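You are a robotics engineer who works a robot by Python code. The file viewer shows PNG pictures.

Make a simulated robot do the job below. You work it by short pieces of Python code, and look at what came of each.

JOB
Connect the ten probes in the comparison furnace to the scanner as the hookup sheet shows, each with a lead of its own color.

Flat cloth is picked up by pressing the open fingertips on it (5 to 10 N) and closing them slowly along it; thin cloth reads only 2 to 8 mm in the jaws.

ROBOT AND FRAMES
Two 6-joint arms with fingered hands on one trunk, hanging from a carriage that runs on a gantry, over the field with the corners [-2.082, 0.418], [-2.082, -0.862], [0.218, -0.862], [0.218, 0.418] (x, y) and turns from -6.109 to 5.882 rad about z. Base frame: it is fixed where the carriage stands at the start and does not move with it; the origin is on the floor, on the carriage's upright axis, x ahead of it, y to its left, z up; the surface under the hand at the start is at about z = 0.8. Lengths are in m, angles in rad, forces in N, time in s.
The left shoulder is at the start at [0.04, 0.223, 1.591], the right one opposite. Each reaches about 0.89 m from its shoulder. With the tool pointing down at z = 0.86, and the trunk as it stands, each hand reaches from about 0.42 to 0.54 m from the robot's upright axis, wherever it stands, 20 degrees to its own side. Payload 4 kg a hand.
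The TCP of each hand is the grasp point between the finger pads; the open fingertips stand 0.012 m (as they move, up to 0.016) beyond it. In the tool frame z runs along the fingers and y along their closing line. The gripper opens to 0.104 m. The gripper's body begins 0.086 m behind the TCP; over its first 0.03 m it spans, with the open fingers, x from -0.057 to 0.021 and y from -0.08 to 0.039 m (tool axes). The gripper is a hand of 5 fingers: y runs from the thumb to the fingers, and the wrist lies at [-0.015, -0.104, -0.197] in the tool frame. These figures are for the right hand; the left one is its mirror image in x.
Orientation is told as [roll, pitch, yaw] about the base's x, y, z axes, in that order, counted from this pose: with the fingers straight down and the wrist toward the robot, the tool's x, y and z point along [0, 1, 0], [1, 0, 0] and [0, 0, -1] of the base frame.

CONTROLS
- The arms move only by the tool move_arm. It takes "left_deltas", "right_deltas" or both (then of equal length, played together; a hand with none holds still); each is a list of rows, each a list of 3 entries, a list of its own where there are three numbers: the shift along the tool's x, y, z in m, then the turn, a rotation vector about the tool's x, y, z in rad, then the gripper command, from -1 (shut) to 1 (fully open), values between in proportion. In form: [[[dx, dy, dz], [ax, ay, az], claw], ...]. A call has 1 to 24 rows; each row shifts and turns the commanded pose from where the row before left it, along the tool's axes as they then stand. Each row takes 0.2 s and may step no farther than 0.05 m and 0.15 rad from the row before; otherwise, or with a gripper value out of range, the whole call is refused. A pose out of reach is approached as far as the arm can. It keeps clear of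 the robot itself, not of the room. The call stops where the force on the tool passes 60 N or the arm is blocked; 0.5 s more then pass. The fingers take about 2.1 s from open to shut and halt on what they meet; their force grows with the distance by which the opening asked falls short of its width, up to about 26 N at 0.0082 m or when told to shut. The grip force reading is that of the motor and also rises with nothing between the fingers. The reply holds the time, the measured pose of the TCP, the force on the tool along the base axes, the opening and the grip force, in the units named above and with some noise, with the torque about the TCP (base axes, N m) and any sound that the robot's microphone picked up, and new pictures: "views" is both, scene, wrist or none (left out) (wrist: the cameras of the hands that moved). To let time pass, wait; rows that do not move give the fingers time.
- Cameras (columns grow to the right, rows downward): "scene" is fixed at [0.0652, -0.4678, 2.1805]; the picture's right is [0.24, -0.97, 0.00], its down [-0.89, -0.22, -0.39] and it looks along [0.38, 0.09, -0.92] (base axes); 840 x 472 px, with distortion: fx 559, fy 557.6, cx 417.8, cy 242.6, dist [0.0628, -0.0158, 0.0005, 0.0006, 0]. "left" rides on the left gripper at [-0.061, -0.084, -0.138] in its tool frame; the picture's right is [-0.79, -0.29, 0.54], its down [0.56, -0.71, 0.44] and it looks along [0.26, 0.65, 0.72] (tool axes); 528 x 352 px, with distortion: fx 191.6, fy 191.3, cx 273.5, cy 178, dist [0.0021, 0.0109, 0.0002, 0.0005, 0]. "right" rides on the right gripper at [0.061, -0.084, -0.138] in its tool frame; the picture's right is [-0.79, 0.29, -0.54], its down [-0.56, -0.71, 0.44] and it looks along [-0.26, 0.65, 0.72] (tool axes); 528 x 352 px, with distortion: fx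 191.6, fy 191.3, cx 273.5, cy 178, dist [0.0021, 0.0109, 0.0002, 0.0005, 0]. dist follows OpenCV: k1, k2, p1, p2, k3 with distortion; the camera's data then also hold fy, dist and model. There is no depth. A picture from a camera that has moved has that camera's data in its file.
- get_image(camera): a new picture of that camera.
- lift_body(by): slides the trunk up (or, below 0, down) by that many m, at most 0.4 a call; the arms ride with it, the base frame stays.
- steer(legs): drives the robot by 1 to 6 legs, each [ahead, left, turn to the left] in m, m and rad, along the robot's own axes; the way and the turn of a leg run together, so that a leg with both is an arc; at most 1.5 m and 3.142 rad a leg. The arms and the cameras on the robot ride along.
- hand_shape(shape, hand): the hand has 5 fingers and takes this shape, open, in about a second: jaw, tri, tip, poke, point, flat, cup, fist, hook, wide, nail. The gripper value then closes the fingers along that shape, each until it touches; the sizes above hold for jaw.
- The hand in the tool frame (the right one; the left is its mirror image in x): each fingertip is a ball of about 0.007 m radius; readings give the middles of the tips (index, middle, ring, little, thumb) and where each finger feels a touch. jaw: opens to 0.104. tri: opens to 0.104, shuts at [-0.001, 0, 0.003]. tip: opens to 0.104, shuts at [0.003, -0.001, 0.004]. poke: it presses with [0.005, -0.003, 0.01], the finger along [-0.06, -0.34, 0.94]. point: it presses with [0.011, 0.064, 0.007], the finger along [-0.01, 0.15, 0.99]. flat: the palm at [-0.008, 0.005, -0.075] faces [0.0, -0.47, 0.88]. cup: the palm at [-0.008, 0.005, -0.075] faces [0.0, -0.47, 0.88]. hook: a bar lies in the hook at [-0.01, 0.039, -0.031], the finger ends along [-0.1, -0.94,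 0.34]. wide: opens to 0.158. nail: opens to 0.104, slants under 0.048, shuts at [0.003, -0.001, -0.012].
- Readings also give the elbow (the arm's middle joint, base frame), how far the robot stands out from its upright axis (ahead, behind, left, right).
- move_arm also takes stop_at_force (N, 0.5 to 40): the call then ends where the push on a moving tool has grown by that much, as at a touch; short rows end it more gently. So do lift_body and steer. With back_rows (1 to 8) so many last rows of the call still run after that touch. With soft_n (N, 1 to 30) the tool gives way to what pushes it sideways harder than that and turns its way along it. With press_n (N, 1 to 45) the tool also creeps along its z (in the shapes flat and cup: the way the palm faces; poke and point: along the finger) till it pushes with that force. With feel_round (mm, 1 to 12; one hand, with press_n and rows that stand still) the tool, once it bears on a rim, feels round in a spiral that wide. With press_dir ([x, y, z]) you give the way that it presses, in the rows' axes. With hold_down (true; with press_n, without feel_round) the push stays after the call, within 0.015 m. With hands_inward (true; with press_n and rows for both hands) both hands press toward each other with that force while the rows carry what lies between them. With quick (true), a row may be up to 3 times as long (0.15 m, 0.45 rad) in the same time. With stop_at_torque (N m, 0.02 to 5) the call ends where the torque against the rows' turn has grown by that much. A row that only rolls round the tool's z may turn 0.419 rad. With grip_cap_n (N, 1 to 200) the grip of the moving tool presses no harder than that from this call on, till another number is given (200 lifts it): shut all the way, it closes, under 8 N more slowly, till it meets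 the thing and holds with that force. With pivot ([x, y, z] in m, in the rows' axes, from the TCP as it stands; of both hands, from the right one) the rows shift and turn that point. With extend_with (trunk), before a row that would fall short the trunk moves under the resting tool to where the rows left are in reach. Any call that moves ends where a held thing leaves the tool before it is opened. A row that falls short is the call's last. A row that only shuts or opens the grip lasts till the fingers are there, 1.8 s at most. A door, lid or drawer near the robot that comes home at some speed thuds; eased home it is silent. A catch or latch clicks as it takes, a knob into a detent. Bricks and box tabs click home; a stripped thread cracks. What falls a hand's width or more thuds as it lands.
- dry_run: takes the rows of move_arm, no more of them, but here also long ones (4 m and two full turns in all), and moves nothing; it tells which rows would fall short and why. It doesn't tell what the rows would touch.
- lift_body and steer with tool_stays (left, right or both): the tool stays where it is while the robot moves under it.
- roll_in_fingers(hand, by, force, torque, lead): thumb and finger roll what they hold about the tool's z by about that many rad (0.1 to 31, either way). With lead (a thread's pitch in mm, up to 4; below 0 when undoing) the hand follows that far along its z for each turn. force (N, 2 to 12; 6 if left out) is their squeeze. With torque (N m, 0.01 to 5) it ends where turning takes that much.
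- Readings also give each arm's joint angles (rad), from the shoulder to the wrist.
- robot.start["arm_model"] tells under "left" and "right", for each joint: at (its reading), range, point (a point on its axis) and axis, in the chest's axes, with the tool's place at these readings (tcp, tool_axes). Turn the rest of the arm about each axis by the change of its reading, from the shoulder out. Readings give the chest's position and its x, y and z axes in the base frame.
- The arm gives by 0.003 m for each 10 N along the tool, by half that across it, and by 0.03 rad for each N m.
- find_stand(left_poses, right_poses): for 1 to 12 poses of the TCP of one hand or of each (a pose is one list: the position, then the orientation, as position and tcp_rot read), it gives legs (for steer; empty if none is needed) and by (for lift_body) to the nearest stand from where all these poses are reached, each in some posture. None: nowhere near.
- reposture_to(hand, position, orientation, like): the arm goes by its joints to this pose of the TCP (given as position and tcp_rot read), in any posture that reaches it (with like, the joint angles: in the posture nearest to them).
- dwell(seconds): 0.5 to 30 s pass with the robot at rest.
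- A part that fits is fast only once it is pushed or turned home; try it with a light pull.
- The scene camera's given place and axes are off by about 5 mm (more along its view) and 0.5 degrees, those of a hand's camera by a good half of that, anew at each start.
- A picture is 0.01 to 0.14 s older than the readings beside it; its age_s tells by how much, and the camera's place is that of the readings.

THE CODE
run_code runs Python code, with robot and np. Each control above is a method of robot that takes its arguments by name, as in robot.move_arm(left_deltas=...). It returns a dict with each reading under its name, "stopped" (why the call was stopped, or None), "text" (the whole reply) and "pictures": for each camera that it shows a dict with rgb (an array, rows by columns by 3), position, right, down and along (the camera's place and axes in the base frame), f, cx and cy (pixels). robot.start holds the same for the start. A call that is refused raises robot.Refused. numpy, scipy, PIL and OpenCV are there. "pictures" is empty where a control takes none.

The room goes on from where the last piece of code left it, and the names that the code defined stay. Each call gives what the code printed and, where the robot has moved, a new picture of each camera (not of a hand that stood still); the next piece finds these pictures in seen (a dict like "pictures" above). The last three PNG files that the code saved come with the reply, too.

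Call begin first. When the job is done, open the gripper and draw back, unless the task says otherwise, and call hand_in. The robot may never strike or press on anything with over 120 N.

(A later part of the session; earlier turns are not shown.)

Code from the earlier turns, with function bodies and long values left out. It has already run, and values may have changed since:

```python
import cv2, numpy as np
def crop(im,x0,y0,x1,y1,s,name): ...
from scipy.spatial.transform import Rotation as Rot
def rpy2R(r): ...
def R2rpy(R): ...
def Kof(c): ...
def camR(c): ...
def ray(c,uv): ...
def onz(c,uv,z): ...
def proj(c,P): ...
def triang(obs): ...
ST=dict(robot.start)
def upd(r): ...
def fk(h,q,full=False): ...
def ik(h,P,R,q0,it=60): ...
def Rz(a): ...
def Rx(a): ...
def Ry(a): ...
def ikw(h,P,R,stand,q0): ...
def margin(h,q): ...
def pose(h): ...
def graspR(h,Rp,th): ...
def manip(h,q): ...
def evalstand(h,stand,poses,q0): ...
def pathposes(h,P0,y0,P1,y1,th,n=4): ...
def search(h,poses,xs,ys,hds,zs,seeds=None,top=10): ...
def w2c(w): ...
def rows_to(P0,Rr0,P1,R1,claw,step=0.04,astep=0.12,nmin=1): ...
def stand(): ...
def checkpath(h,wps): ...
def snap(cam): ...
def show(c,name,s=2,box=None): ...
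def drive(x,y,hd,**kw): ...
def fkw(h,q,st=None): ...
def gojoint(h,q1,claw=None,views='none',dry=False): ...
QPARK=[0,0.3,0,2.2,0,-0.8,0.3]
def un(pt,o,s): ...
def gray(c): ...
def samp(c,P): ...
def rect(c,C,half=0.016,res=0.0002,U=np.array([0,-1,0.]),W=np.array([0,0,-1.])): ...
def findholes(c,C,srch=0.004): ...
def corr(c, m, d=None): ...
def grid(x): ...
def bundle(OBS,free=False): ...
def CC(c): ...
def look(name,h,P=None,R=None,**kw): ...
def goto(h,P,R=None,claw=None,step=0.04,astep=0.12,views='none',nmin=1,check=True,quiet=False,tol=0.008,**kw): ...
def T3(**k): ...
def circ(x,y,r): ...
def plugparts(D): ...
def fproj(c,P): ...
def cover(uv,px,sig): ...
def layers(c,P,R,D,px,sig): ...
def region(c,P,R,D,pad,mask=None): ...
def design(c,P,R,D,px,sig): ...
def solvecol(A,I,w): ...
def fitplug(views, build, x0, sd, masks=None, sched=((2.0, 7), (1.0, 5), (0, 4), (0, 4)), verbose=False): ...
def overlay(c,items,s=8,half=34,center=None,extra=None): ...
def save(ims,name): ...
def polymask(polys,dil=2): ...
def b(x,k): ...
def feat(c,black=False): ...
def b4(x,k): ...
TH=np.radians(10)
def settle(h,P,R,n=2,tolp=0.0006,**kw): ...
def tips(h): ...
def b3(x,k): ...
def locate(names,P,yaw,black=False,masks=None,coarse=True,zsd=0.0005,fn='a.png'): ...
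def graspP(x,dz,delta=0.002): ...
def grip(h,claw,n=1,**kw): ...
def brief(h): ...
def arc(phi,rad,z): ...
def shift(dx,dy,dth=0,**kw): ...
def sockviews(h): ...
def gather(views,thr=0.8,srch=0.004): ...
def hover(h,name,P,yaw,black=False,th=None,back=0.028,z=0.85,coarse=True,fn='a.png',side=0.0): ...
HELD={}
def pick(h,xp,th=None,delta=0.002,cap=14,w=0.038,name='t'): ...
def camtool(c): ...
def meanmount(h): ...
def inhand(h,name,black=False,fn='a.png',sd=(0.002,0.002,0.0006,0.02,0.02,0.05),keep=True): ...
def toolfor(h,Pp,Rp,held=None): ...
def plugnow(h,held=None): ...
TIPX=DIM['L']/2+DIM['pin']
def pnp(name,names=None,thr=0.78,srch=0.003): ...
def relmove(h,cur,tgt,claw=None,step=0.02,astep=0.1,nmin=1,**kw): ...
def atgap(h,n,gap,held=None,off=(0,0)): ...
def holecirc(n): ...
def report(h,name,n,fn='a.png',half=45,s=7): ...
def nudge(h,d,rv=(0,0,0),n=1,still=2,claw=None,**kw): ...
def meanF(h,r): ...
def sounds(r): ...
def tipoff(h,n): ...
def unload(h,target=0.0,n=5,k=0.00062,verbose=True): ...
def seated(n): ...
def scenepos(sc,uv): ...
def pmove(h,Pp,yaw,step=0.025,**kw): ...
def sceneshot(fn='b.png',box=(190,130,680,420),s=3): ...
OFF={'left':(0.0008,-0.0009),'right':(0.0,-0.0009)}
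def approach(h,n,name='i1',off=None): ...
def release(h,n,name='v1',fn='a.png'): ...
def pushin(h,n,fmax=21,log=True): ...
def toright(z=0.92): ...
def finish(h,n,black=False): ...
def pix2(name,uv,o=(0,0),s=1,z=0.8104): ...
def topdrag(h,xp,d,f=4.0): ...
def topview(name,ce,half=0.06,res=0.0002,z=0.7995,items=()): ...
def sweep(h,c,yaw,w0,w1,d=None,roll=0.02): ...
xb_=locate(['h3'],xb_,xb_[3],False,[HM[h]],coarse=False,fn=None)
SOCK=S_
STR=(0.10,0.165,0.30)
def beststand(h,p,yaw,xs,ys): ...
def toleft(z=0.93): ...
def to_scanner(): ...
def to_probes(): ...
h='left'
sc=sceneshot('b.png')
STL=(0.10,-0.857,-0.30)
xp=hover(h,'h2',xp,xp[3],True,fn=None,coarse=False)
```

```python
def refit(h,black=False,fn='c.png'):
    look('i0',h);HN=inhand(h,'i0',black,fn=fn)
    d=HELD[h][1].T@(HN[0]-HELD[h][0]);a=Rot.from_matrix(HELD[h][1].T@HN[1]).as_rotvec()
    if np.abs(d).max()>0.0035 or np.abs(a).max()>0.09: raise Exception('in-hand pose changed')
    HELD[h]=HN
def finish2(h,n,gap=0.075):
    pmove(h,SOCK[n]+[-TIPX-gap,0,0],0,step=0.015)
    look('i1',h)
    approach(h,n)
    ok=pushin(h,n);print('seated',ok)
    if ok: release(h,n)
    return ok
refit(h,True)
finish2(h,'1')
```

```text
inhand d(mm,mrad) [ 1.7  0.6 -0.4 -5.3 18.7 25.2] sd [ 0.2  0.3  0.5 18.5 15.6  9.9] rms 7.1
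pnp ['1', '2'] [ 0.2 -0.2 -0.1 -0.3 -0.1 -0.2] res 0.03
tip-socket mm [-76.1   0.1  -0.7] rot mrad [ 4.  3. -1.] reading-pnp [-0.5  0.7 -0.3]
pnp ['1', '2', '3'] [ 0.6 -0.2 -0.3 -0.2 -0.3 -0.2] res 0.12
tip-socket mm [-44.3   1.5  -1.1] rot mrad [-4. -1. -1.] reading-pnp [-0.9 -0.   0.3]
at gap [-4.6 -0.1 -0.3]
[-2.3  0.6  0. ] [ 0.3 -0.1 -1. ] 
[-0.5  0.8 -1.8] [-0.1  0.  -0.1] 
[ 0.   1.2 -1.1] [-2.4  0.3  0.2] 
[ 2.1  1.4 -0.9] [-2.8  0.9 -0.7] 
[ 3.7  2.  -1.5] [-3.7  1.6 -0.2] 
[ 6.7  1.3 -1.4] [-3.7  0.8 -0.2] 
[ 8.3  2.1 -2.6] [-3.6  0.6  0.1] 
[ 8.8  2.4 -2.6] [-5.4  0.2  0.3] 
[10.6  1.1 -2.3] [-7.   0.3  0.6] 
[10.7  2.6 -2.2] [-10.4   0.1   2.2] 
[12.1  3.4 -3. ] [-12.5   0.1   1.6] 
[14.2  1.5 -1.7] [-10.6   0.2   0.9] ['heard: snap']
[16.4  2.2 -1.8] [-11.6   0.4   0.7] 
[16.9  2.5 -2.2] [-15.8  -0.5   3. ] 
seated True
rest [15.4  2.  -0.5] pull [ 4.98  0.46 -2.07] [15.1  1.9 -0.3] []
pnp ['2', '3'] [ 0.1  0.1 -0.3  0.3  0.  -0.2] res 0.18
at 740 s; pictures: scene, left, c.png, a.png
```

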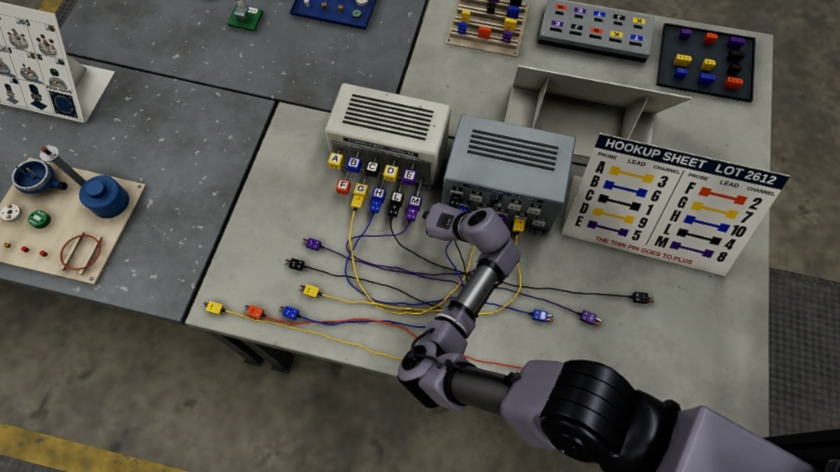

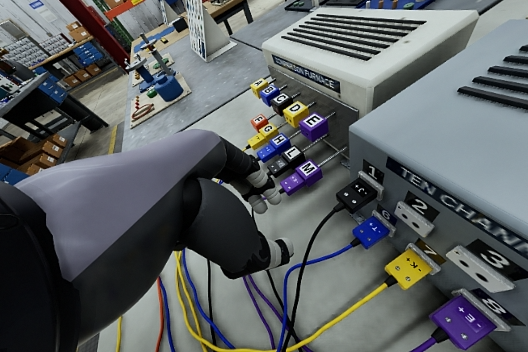

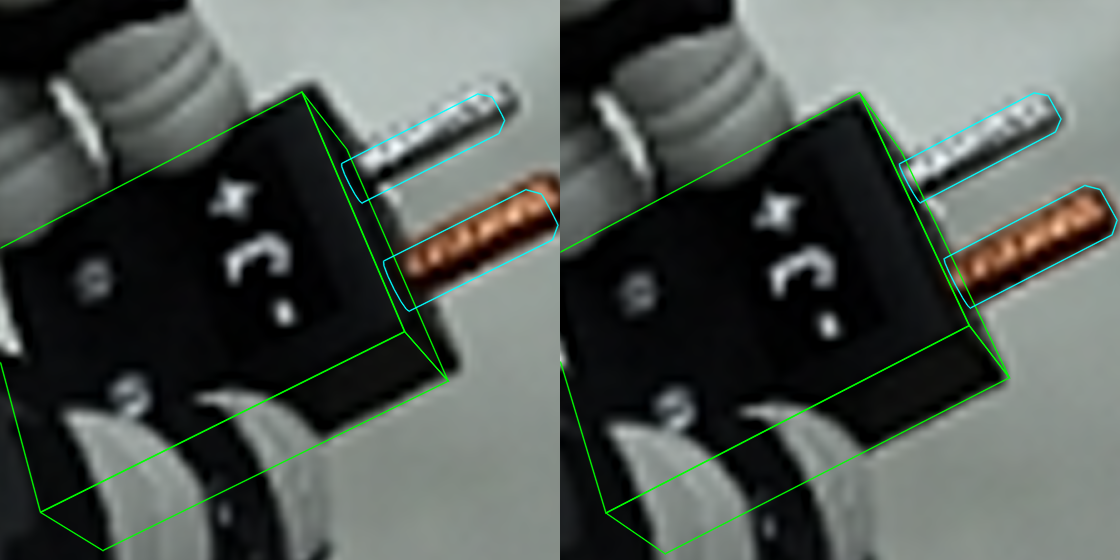

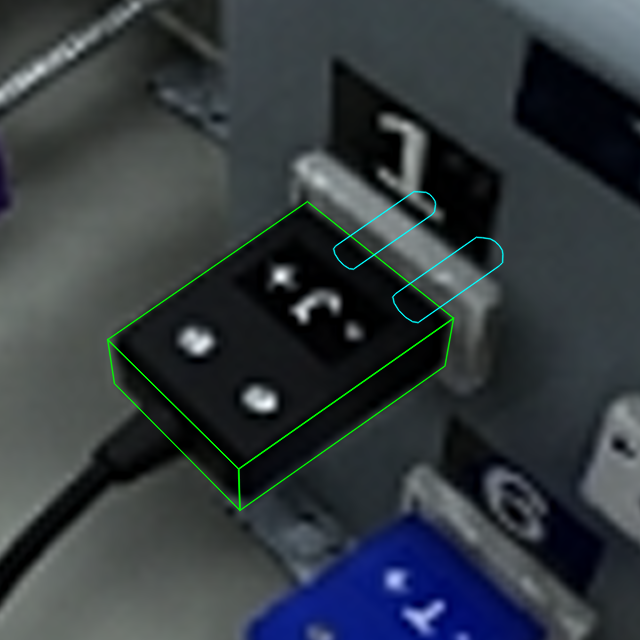

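```python
OFF['left']=(0.001,-0.0013)
def toright(z=0.95):
    goto('left',[0.61,-0.55,z],graspR('left',Rz(-0.5),TH));goto('left',[0.60,-0.67,z],graspR('left',Rz(-1.5),TH))
toright()
print(drive(0.0,-0.857,-0.3))
xp=hover(h,'h2',xb_,xb_[3],fn='a.png')
pick(h,xp)
pmove(h,[0.53,-0.665,0.87],-1.4)
print(drive(*STL))
pmove(h,[0.64,-0.645,0.87],-0.6)
refit(h)
pmove(h,[0.645,-0.625,0.86],0)
sceneshot('b.png');brief(h)
print(checkpath(h,[atgap(h,'10',-0.018)]))
finish2(h,'10',0.065)
```

```text
[-0.0013, -0.8605, -0.296]
plug [ 0.5209 -0.6726  0.8047 -1.5509] rms 4.8
touch z 0.8145 ['left_touch: [-, [0.0136, 0.0239, 0.0121], -, -, -]']
left pos [0.5213, -0.6705, 0.8145] rot [-0.172, 0.002, 0.015] F [-0.1, -0.5, 1.8] T [0.05, -0.03, 0.0] w 0.021 gf 14.1
  tips [[-0.007, 0.0163, 0.0043], [0.0106, 0.0154, 0.0038], [-0.0002, -0.0204, 0.003]] ['left_mean force: [0.23, 0.07, 1.47]', 'left_touch: [[-0.0068, 0.0111, 0.0039], [0.0101, 0.0108, 0.0053], -, -, [-0.0001, -0.0137, 0.0022]]']
[0.1031, -0.8565, -0.298]
inhand d(mm,mrad) [ 0.7 -0.2 -0.1  3.2  0.  27.5] sd [ 0.2  0.3  0.6 18.  15.8 11. ] rms 4.4
left pos [0.6422, -0.624, 0.8704] rot [-0.174, 0.009, 1.536] F [-0.1, 0.3, -0.6] T [-0.01, -0.03, 0.0] w 0.0204 gf 13.5
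  tips [[-0.007, 0.0163, 0.0043], [0.0106, 0.0154, 0.0038], [-0.0002, -0.0204, 0.003]] ['left_touch: [[-0.0071, 0.0108, 0.0023], [0.0096, 0.0116, 0.0044], -, -, [-0.0004, -0.0148, 0.0037]]']
(array([0.427, 0.07 , 0.   ]), array([ 0.5025,  0.0459,  0.    ,  0.6858, -0.6527, -1.2735,  2.097 ]))
pnp ['2', '3', '4', '5', '10'] [ 0.6  0.2  0.6  0.4 -0.2 -0.3] res 0.11
tip-socket mm [-65.6   0.3   0.3] rot mrad [2. 1. 0.] reading-pnp [-0.5 -0.4 -0.1]
pnp ['4', '5', '10'] [ 0.7 -0.4  0.1 -0.5 -0.4 -0. ] res 0.09
tip-socket mm [-44.3   1.3  -1.9] rot mrad [1. 1. 0.] reading-pnp [-1.2 -0.1  0.4]
at gap [-4.1  0.6 -1. ]
[-1.7  2.1 -1.4] [-0.2  0.1  0.1] 
[ 0.6  0.1 -0.6] [ 0.  -0.3 -0.3] 
[ 1.7  0.1 -2.9] [-0.3  0.  -0.9] 
[ 2.3  1.4 -0.8] [-2.7  0.6 -0.8] 
[ 4.   1.7 -0.4] [-3.5 -0.1 -0.7] 
[ 5.7  2.1 -1.5] [-4.4  0.4 -0.6] 
[ 7.2  1.3 -1.1] [-3.   0.1 -0.5] 
[ 9.8  0.8 -1.5] [-5.1 -0.2  0.3] 
[ 9.4  2.1 -1.8] [-7.   0.2  1.4] 
[10.8  1.  -2.6] [-9.  -0.6  2.9] 
[11.2  1.1 -2.4] [-10.9  -0.1   2.4] 
[15.9  0.  -2.6] [-9.8 -0.   1.7] ['heard: snap']
[17.   1.4 -1.8] [-9.9  0.5 -0. ] 
[17.5  1.6 -2.4] [-14.7  -0.1   3.4] 
seated True
rest [14.6  0.9 -2.5] pull [2.3  0.45 0.11] [14.6  0.9 -2.2] []
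pnp ['3', '4', '5'] [ 0.9 -0.5  0.1 -0.3 -0.5 -0.4] res 0.09
at 795 s; pictures: scene, right, left, c.png, b.png, a.png
```

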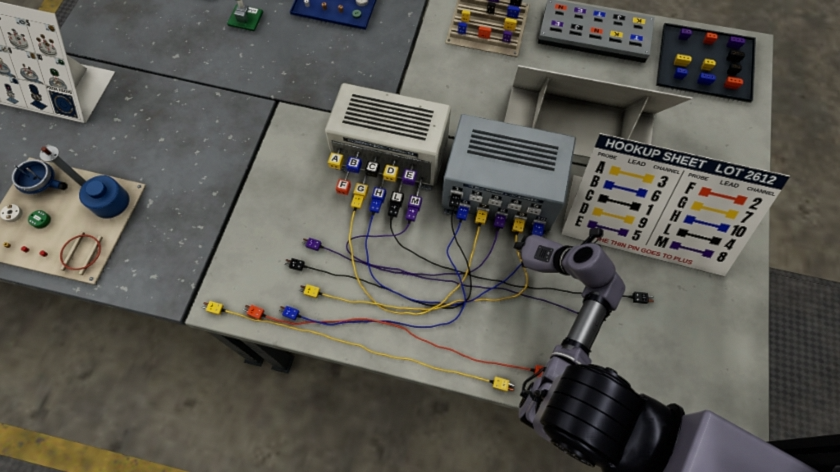

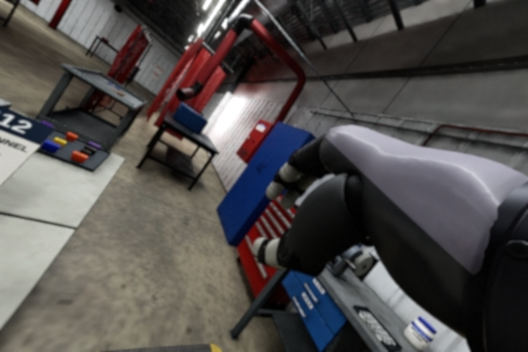

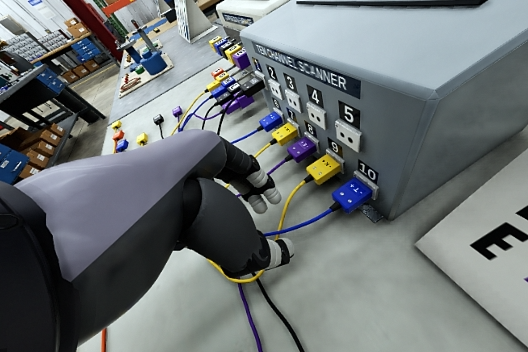

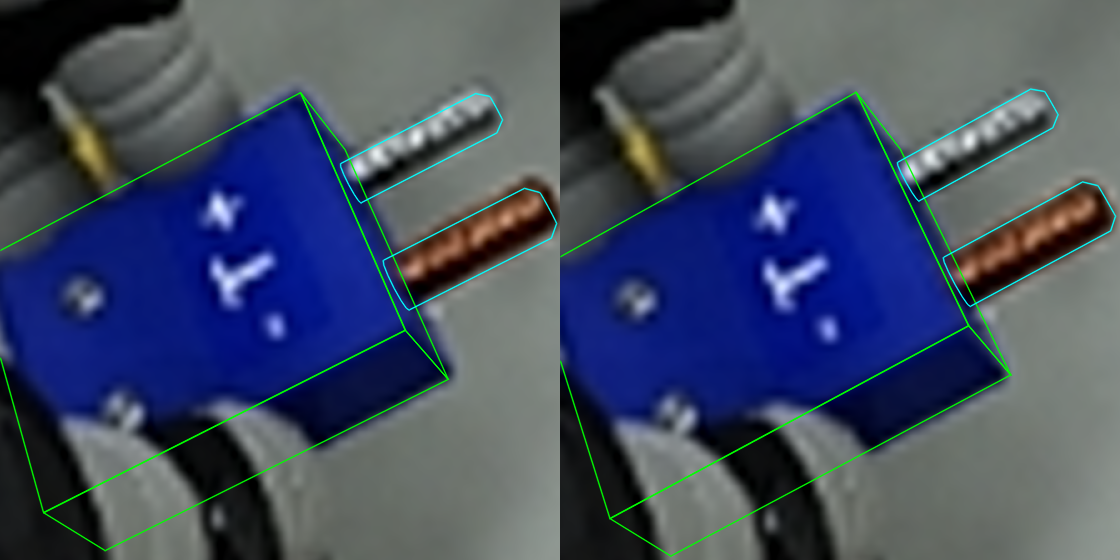

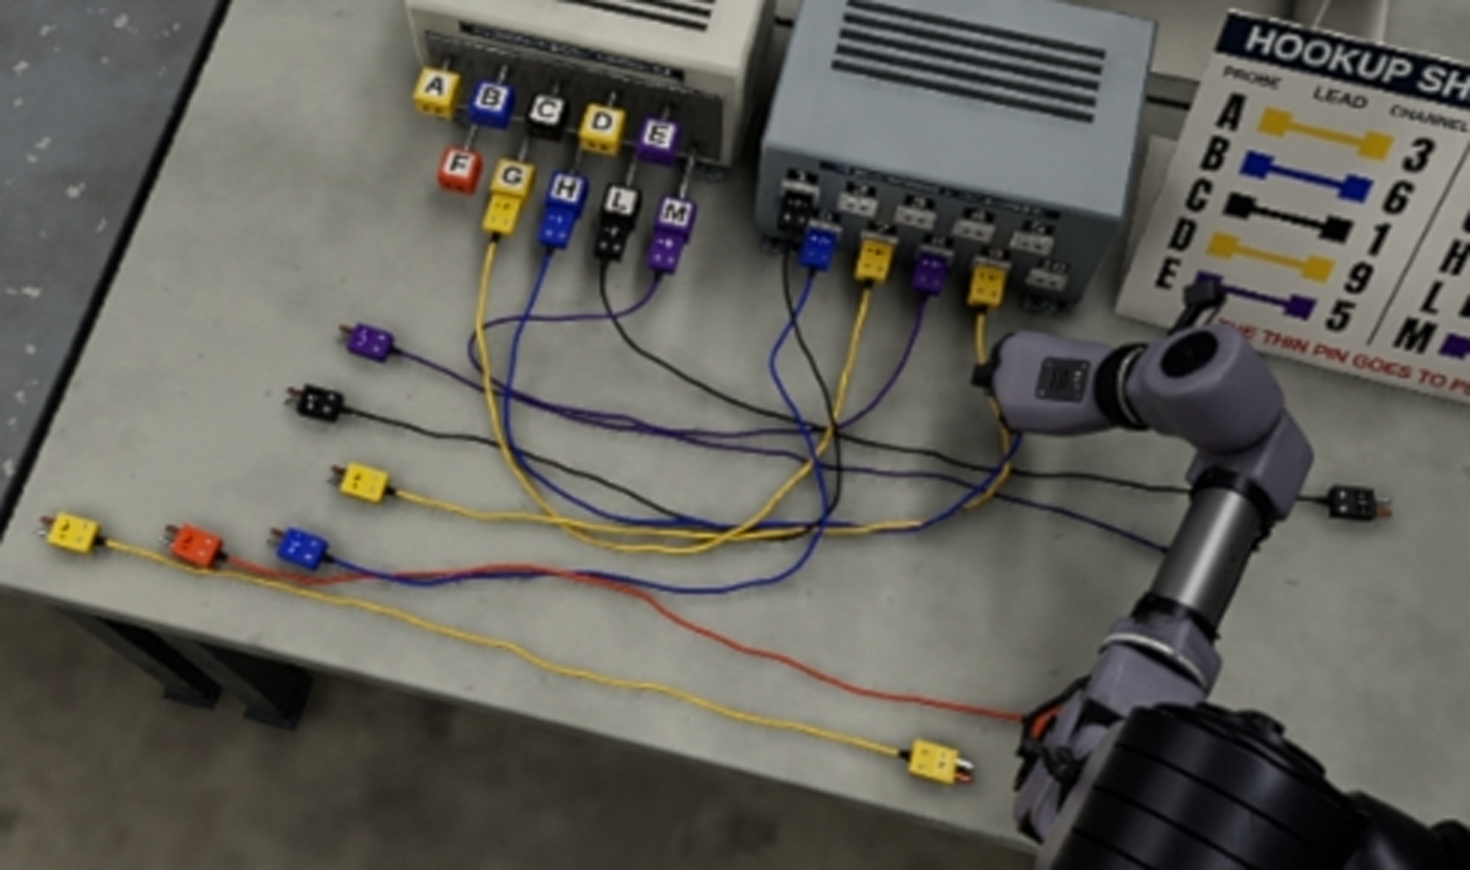

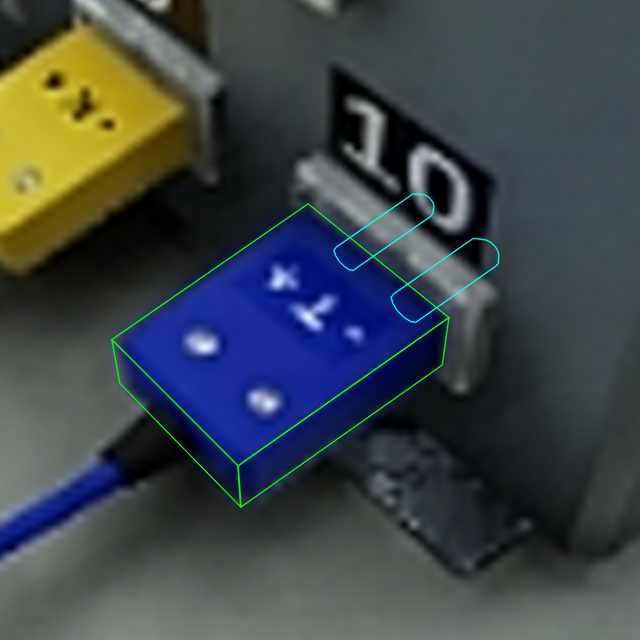

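```python
toright()
print(drive(0.0,-0.857,-0.4))
sc=snap('scene')
xp=hover(h,'h2',(0.545,-0.792),-1.75,fn='a.png')
pick(h,xp)
pmove(h,[0.56,-0.77,0.88],-1.5)
refit(h)
pmove(h,[0.55,-0.70,0.93],-1.0)
print(drive(0.0,-0.857,-0.3),pose(h)[0]);print(drive(*STL),pose(h)[0])
pmove(h,[0.64,-0.60,0.93],0)
sceneshot('b.png');brief(h)
finish2(h,'5')
```

```text
[-0.0003, -0.8559, -0.397]
plug [ 0.5469 -0.7884  0.8045 -1.755 ] rms 5.5
touch z 0.8146 ['left_touch: [-, [0.0144, 0.0246, 0.0114], -, -, -]']
left pos [0.5483, -0.7854, 0.8142] rot [-0.168, -0.003, -0.183] F [0.4, -0.1, 0.1] T [0.01, -0.02, -0.01] w 0.0193 gf 14.3
  tips [[-0.0073, 0.0154, 0.0043], [0.0097, 0.016, 0.0033], [0.0006, -0.0199, 0.0033]] ['left_mean force: [0.5, 0.05, 2.01]', 'left_touch: [[-0.0069, 0.0112, 0.0039], [0.01, 0.0104, 0.0042], -, -, [-0.0005, -0.0139, 0.0029]]']
inhand d(mm,mrad) [  0.6   0.4  -0.1   5.3  11.6 -21.8] sd [ 0.2  0.4  0.6 17.9 16.9 12.4] rms 5.0
[0.0035, -0.8541, -0.3] [ 0.5288 -0.6455  0.9394]
[0.0973, -0.8568, -0.302] [ 0.6248 -0.648   0.9412]
left pos [0.6363, -0.5987, 0.9387] rot [-0.185, 0.009, 1.591] F [0.5, -0.8, -1.4] T [0.0, -0.02, -0.04] w 0.019 gf 14.3
  tips [[-0.0068, 0.0157, 0.0041], [0.0097, 0.016, 0.0033], [-0.0001, -0.0186, 0.0033]] ['left_touch: [[-0.007, 0.0113, 0.004], [0.0099, 0.0114, 0.0036], -, -, [-0.0002, -0.0138, 0.0036]]']
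pnp ['2', '3', '4', '5'] [ 0.3  0.1 -0.  -0.2 -0.3 -0.3] res 0.13
tip-socket mm [-73.9  -2.   -1.1] rot mrad [ 2.  6. -3.] reading-pnp [-0.4 -0.  -0.6]
pnp ['5'] [-0.  -0.3 -0.1 -0.3  0.1 -0. ] res 0.02
tip-socket mm [-44.5   1.6  -0.7] rot mrad [ 3. -2.  6.] reading-pnp [0.7 0.7 0.7]
at gap [-5.2  1.8 -0.7]
[-3.4  1.3 -1.3] [-0.3  0.3 -0.6] 
[-1.2  2.2 -0.2] [-0.2  0.1 -0.2] 
[ 0.1  2.1 -2.8] [-0.7 -0.4 -0.5] 
[ 2.3  2.  -2.2] [-2.9 -1.5 -0.6] 
[ 4.   1.9 -2.3] [-2.9 -1.4 -0.1] 
[ 4.8  1.5 -2. ] [-4.4 -0.9  0.2] 
[ 9.7  1.8 -2.1] [-3.4 -0.6 -0.1] 
[ 9.   1.4 -2. ] [-5.6 -0.7  0.1] 
[ 9.4  0.5 -1.9] [-7.7 -0.8  1.1] 
[11.   1.4 -2.8] [-9.7 -1.1  1. ] 
[11.5  1.4 -2.8] [-11.4  -1.    1.2] 
[14.4  0.7 -2.3] [-9.6 -0.2  1.3] ['heard: snap']
[14.9  0.9 -2.3] [-11.4  -0.    1. ] 
[14.7  1.8 -2.6] [-13.8  -0.6   2.4] 
seated True
rest [13.6  1.  -2.3] pull [ 2.28  0.36 -0.68] [13.5  1.  -2.1] []
pnp ['3', '4'] [ 1.  -0.3  0.1 -0.2 -0.8 -0.7] res 0.07
at 850 s; pictures: scene, left, c.png, b.png, a.png
```

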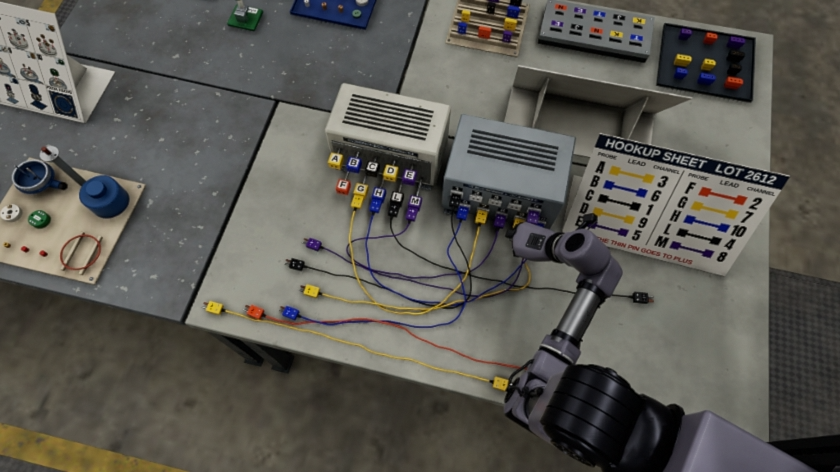

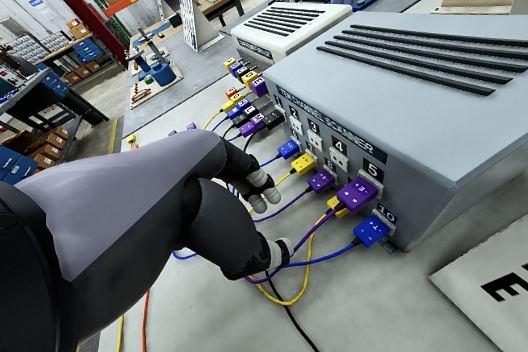

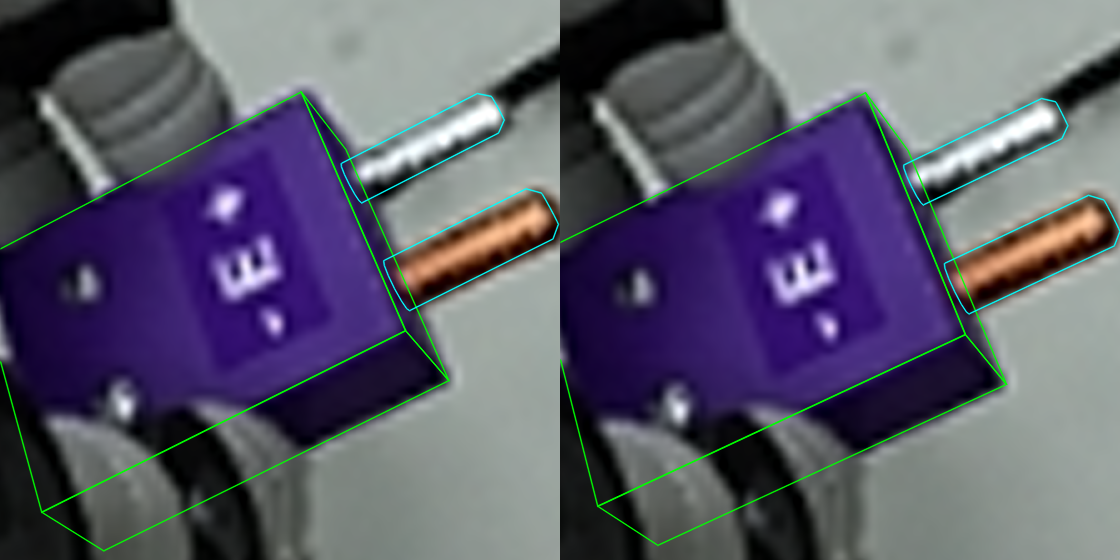

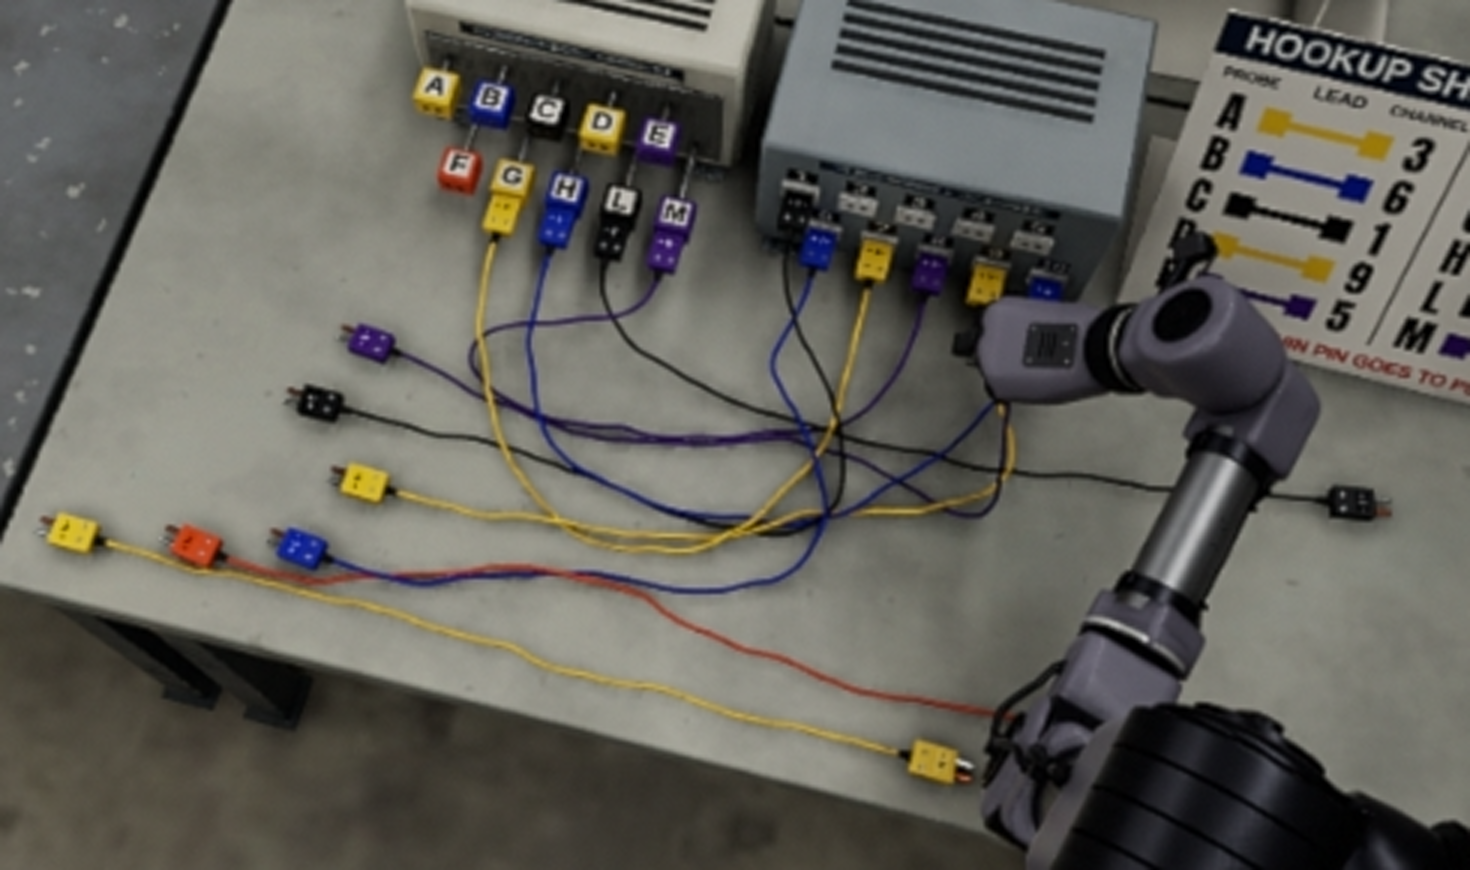

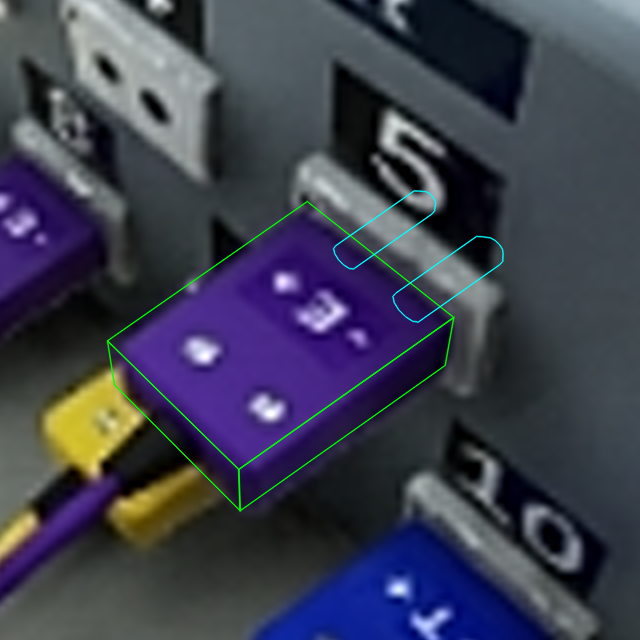

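```python
toright()
print(drive(0.08,-0.857,-0.3));print(drive(0.08,-0.857,-0.555),pose(h)[0])
p=scenepos(sc,(641,297.5));print(p)
goto(h,[0.63,-0.85,0.90],graspR(h,Rz(-1.45),TH))
xp=hover(h,'h2',p,-1.45,True,fn='a.png')
pick(h,xp)
pmove(h,[0.63,-0.87,0.88],-1.4)
refit(h,True)
pmove(h,[0.61,-0.78,0.95],-1.0)
print(drive(0.08,-0.857,-0.3),pose(h)[0]);print(drive(*STL),pose(h)[0])
pmove(h,[0.62,-0.55,0.95],0)
sceneshot('b.png');brief(h)
```

```text
[0.0815, -0.8542, -0.3]
[0.0782, -0.8613, -0.552] [ 0.6109 -0.7986  0.9511]
[ 0.6313 -0.91  ]
plug [ 0.6322 -0.9116  0.8045 -1.4262] rms 8.1
touch z 0.8142 ['left_touch: [-, [0.0141, 0.0242, 0.0123], -, -, -]']
left pos [0.6299, -0.9112, 0.8138] rot [-0.174, -0.001, 0.145] F [0.7, 0.1, -0.4] T [-0.03, -0.04, 0.02] w 0.0211 gf 14.1
  tips [[-0.007, 0.0177, 0.0048], [0.0105, 0.0182, 0.004], [0.0001, -0.017, 0.0028]] ['left_mean force: [0.25, 0.05, 1.21]', 'left_touch: [[-0.0078, 0.0137, 0.0042], [0.0104, 0.0132, 0.0038], -, -, [0.0, -0.0126, 0.0032]]']
inhand d(mm,mrad) [-0.5 -0.6 -0.2 -0.8 17.2 35.1] sd [ 0.2  0.3  0.6 17.3 16.3 11.4] rms 8.8
[0.0792, -0.8518, -0.295] [ 0.5723 -0.6472  0.9599]
[0.1054, -0.8626, -0.301] [ 0.5937 -0.6539  0.9603]
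left pos [0.6198, -0.5493, 0.9603] rot [-0.193, -0.004, 1.541] F [0.6, 0.3, -0.5] T [0.0, -0.02, 0.0] w 0.0212 gf 14.4
  tips [[-0.007, 0.0177, 0.0048], [0.0097, 0.017, 0.0043], [0.0002, -0.017, 0.0022]] ['left_touch: [[-0.0072, 0.0144, 0.0043], [0.0102, 0.0129, 0.0041], -, -, [0.0001, -0.0122, 0.003]]']
at 876 s; pictures: scene, left, a.png, c.png, b.png
```

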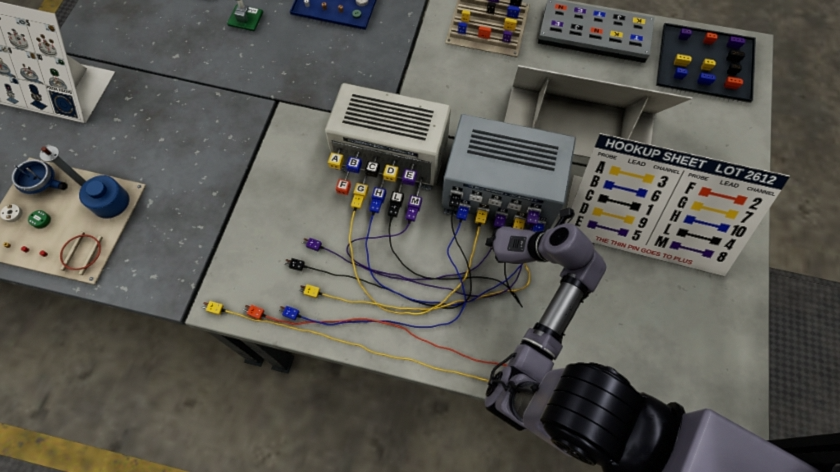

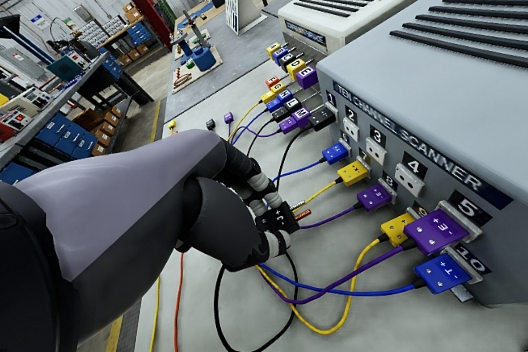

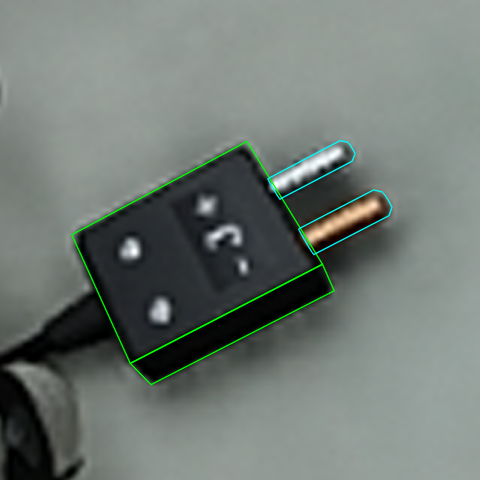

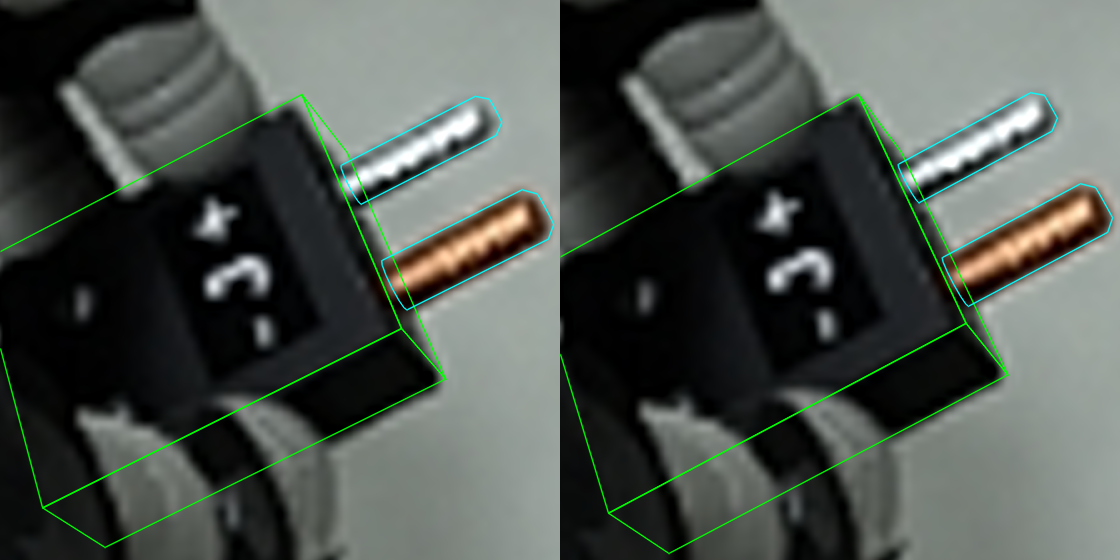

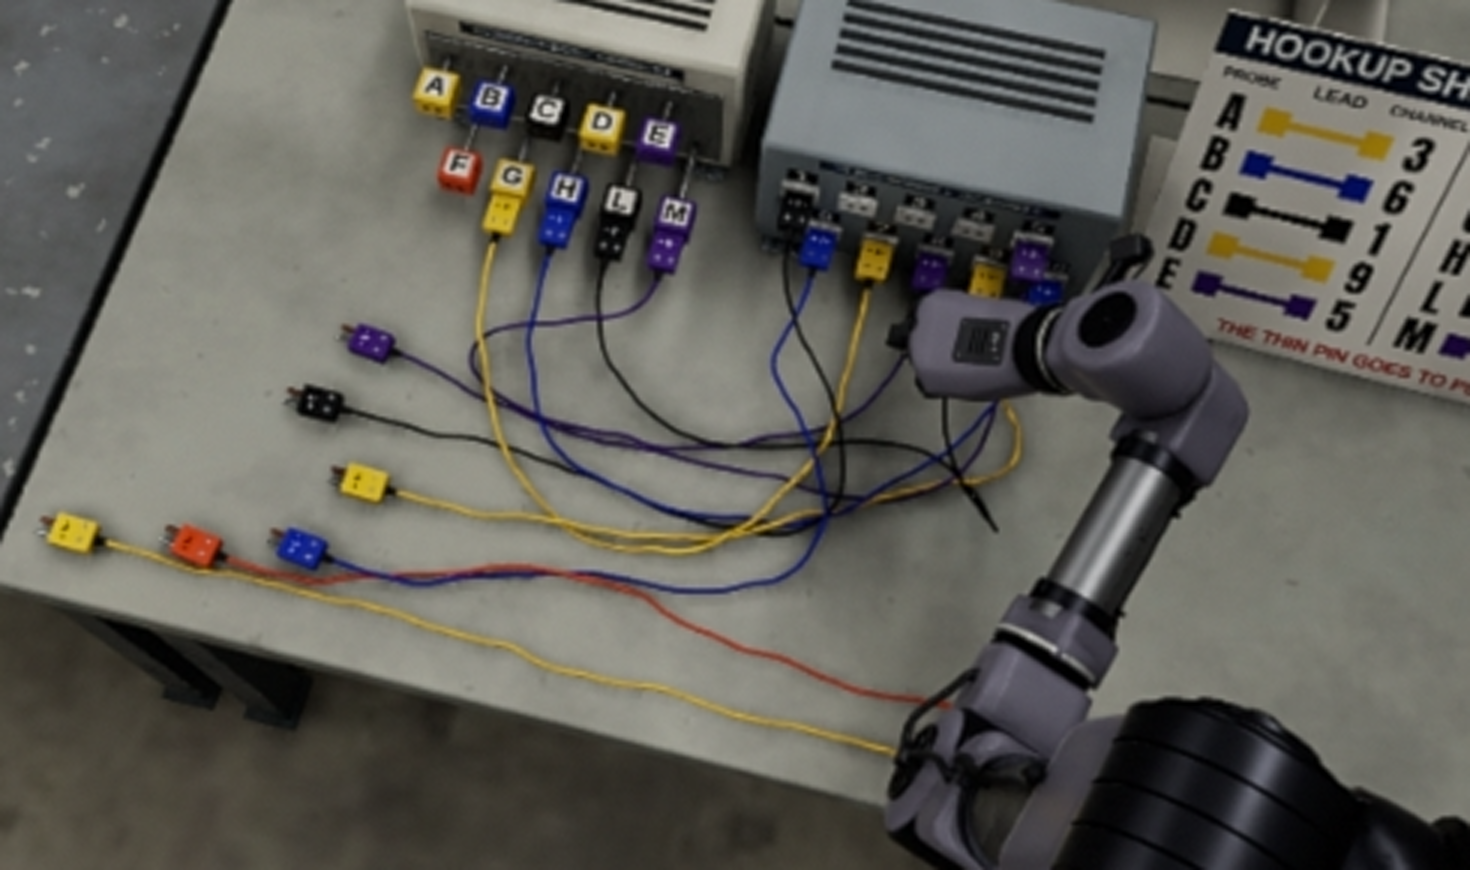

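```python
pmove(h,[0.645,-0.55,0.93],0)
ok=finish2(h,'4')
if ok:
    toright();to_probes();h='right'
    sc=sceneshot('b.png')
```

```text
pnp ['2', '3', '4'] [ 0.8 -0.4  0.3  0.2 -0.6 -0.5] res 0.15
tip-socket mm [-73.9  -0.    0.2] rot mrad [-1. -4. -1.] reading-pnp [-0.8 -0.   0.2]
pnp ['3', '4'] [ 0.3  0.3  0.1  0.3 -0.3 -0.1] res 0.07
tip-socket mm [-44.4  -0.8  -0.9] rot mrad [-2. -6. -2.] reading-pnp [-0.4  0.6  0.7]
at gap [-3.6  2.7 -3. ]
[-2.4  3.2 -1.9] [ 0.4  0.2 -0.4] 
[-1.5  4.  -1.9] [-0.2 -0.  -0.4] 
[ 1.5  2.8 -1.9] [-0.2 -0.  -0. ] 
[ 3.6  2.7 -2.1] [-1.1 -0.8  0.6] 
[ 4.2  2.9 -1.8] [-2.2 -0.6  0.7] 
[ 5.4  2.6 -2.5] [-3.3 -0.3  0.9] 
[ 8.4  2.2 -1.1] [-3.1 -0.6  0.3] 
[ 8.5  1.7 -2.8] [-5.8 -1.2  1.2] 
[ 9.9  2.3 -1.9] [-7.3 -0.8  1.8] 
[10.   1.9 -2.5] [-9.4 -1.2  2.1] 
[10.9  2.6 -2.5] [-10.7  -0.3   1.9] 
[15.2  2.2 -1.9] [-9.2 -0.3  1. ] ['heard: snap']
[15.7  2.3 -1.9] [-11.4  -1.2   1.3] 
[17.3  2.5 -3.4] [-13.9  -0.9   2.6] 
seated True
rest [13.7  1.9 -1.3] pull [ 3.92 -1.07 -1.42] [13.4  2.1 -0.4] []
pnp ['3'] [ 1.  -0.6 -0.  -0.6 -0.7 -0.8] res 0.1
[0.0474, 0.1662, 0.303] [ 0.5479 -0.0201  0.93  ]
at 933 s; pictures: scene, right, left, a.png, b.png
```

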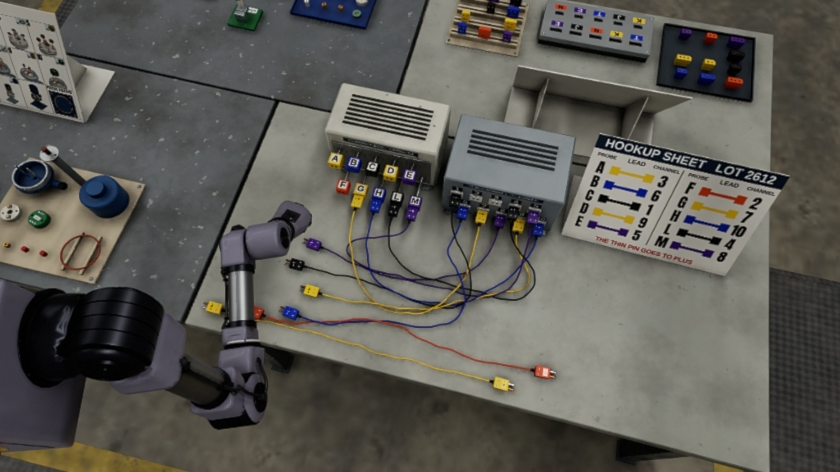

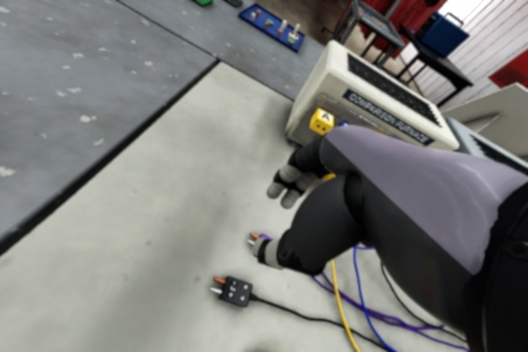

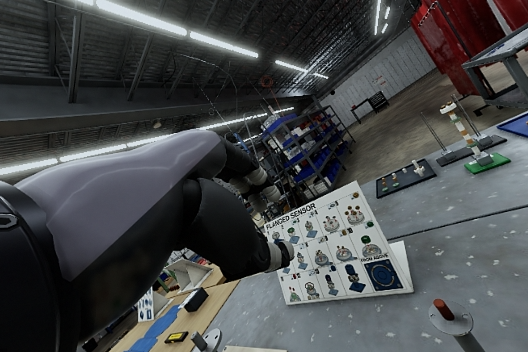

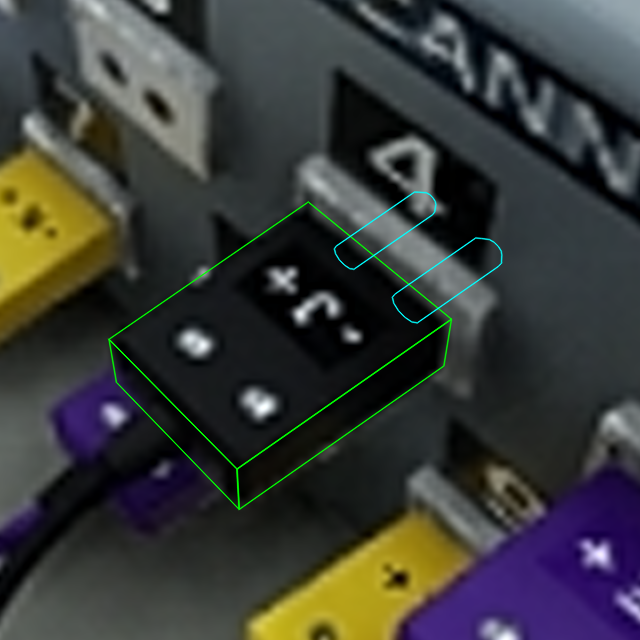

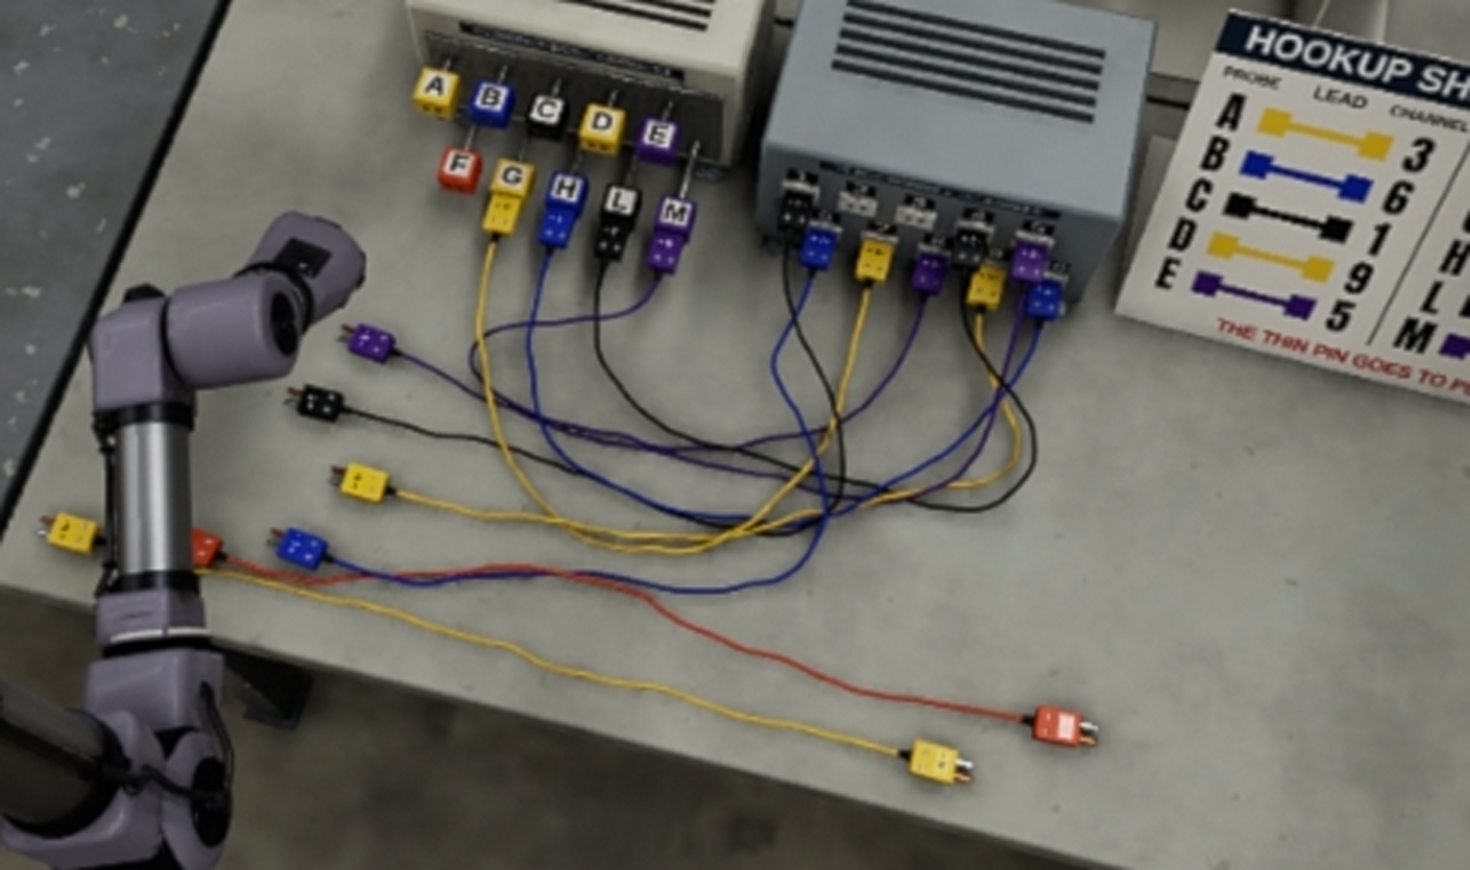

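```python
xp=hover(h,'h2',(0.567,-0.062),1.5,fn='a.png')
pick(h,xp)
pmove(h,[0.575,-0.08,0.87],1.3)
refit(h)
print(drive(*STR,tool_stays='right'))
pmove(h,[0.59,-0.15,0.92],0.6);print(meanF(h,nudge(h,[0,0,0],still=3)))
pmove(h,[0.61,-0.22,0.93],0.2);print(meanF(h,nudge(h,[0,0,0],still=3)))
pmove(h,[0.64,-0.269,0.92],0.0);print(meanF(h,nudge(h,[0,0,0],still=3)))
sceneshot('b.png');brief(h)
```

```text
plug [ 0.5671 -0.06    0.8039  1.446 ] rms 5.4
touch z 0.8154 ['right_touch: [-, [-0.0136, 0.0237, 0.012], -, -, -]']
right pos [0.5648, -0.062, 0.8139] rot [0.175, 0.002, -0.119] F [-0.7, -0.1, -0.3] T [0.03, 0.0, 0.01] w 0.0232 gf 13.7
  tips [[0.0067, 0.0181, 0.0034], [-0.0094, 0.0165, 0.0024], [0.0, -0.0175, 0.0031]] ['right_mean force: [0.11, -0.14, 0.66]', 'right_touch: [[0.0079, 0.013, 0.0033], [-0.0097, 0.0121, 0.003], -, -, [0.0, -0.0125, 0.0035]]']
inhand d(mm,mrad) [ -0.5  -0.   -0.2   3.3   7.8 -40.4] sd [ 0.3  0.5  0.6 19.6 18.5 17.9] rms 6.0
[0.1013, 0.1675, 0.301]
[ 0.24  0.18 -0.44]
[-0.28 -0.04 -0.47]
[ 0.14  0.15 -0.24]
right pos [0.6383, -0.2654, 0.9295] rot [0.184, -0.004, -1.525] F [0.5, 0.4, -0.3] T [0.0, -0.06, -0.02] w 0.0216 gf 14.3
  tips [[0.0067, 0.0181, 0.0034], [-0.0094, 0.0165, 0.0024], [-0.0007, -0.0178, 0.0029]] ['right_mean force: [0.14, 0.15, -0.24]', 'right_touch: [[0.0066, 0.0129, 0.0019], [-0.0099, 0.0122, 0.0033], -, -, [-0.0009, -0.0127, 0.0034]]']
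at 952 s; pictures: scene, right, left, a.png, c.png, b.png
```

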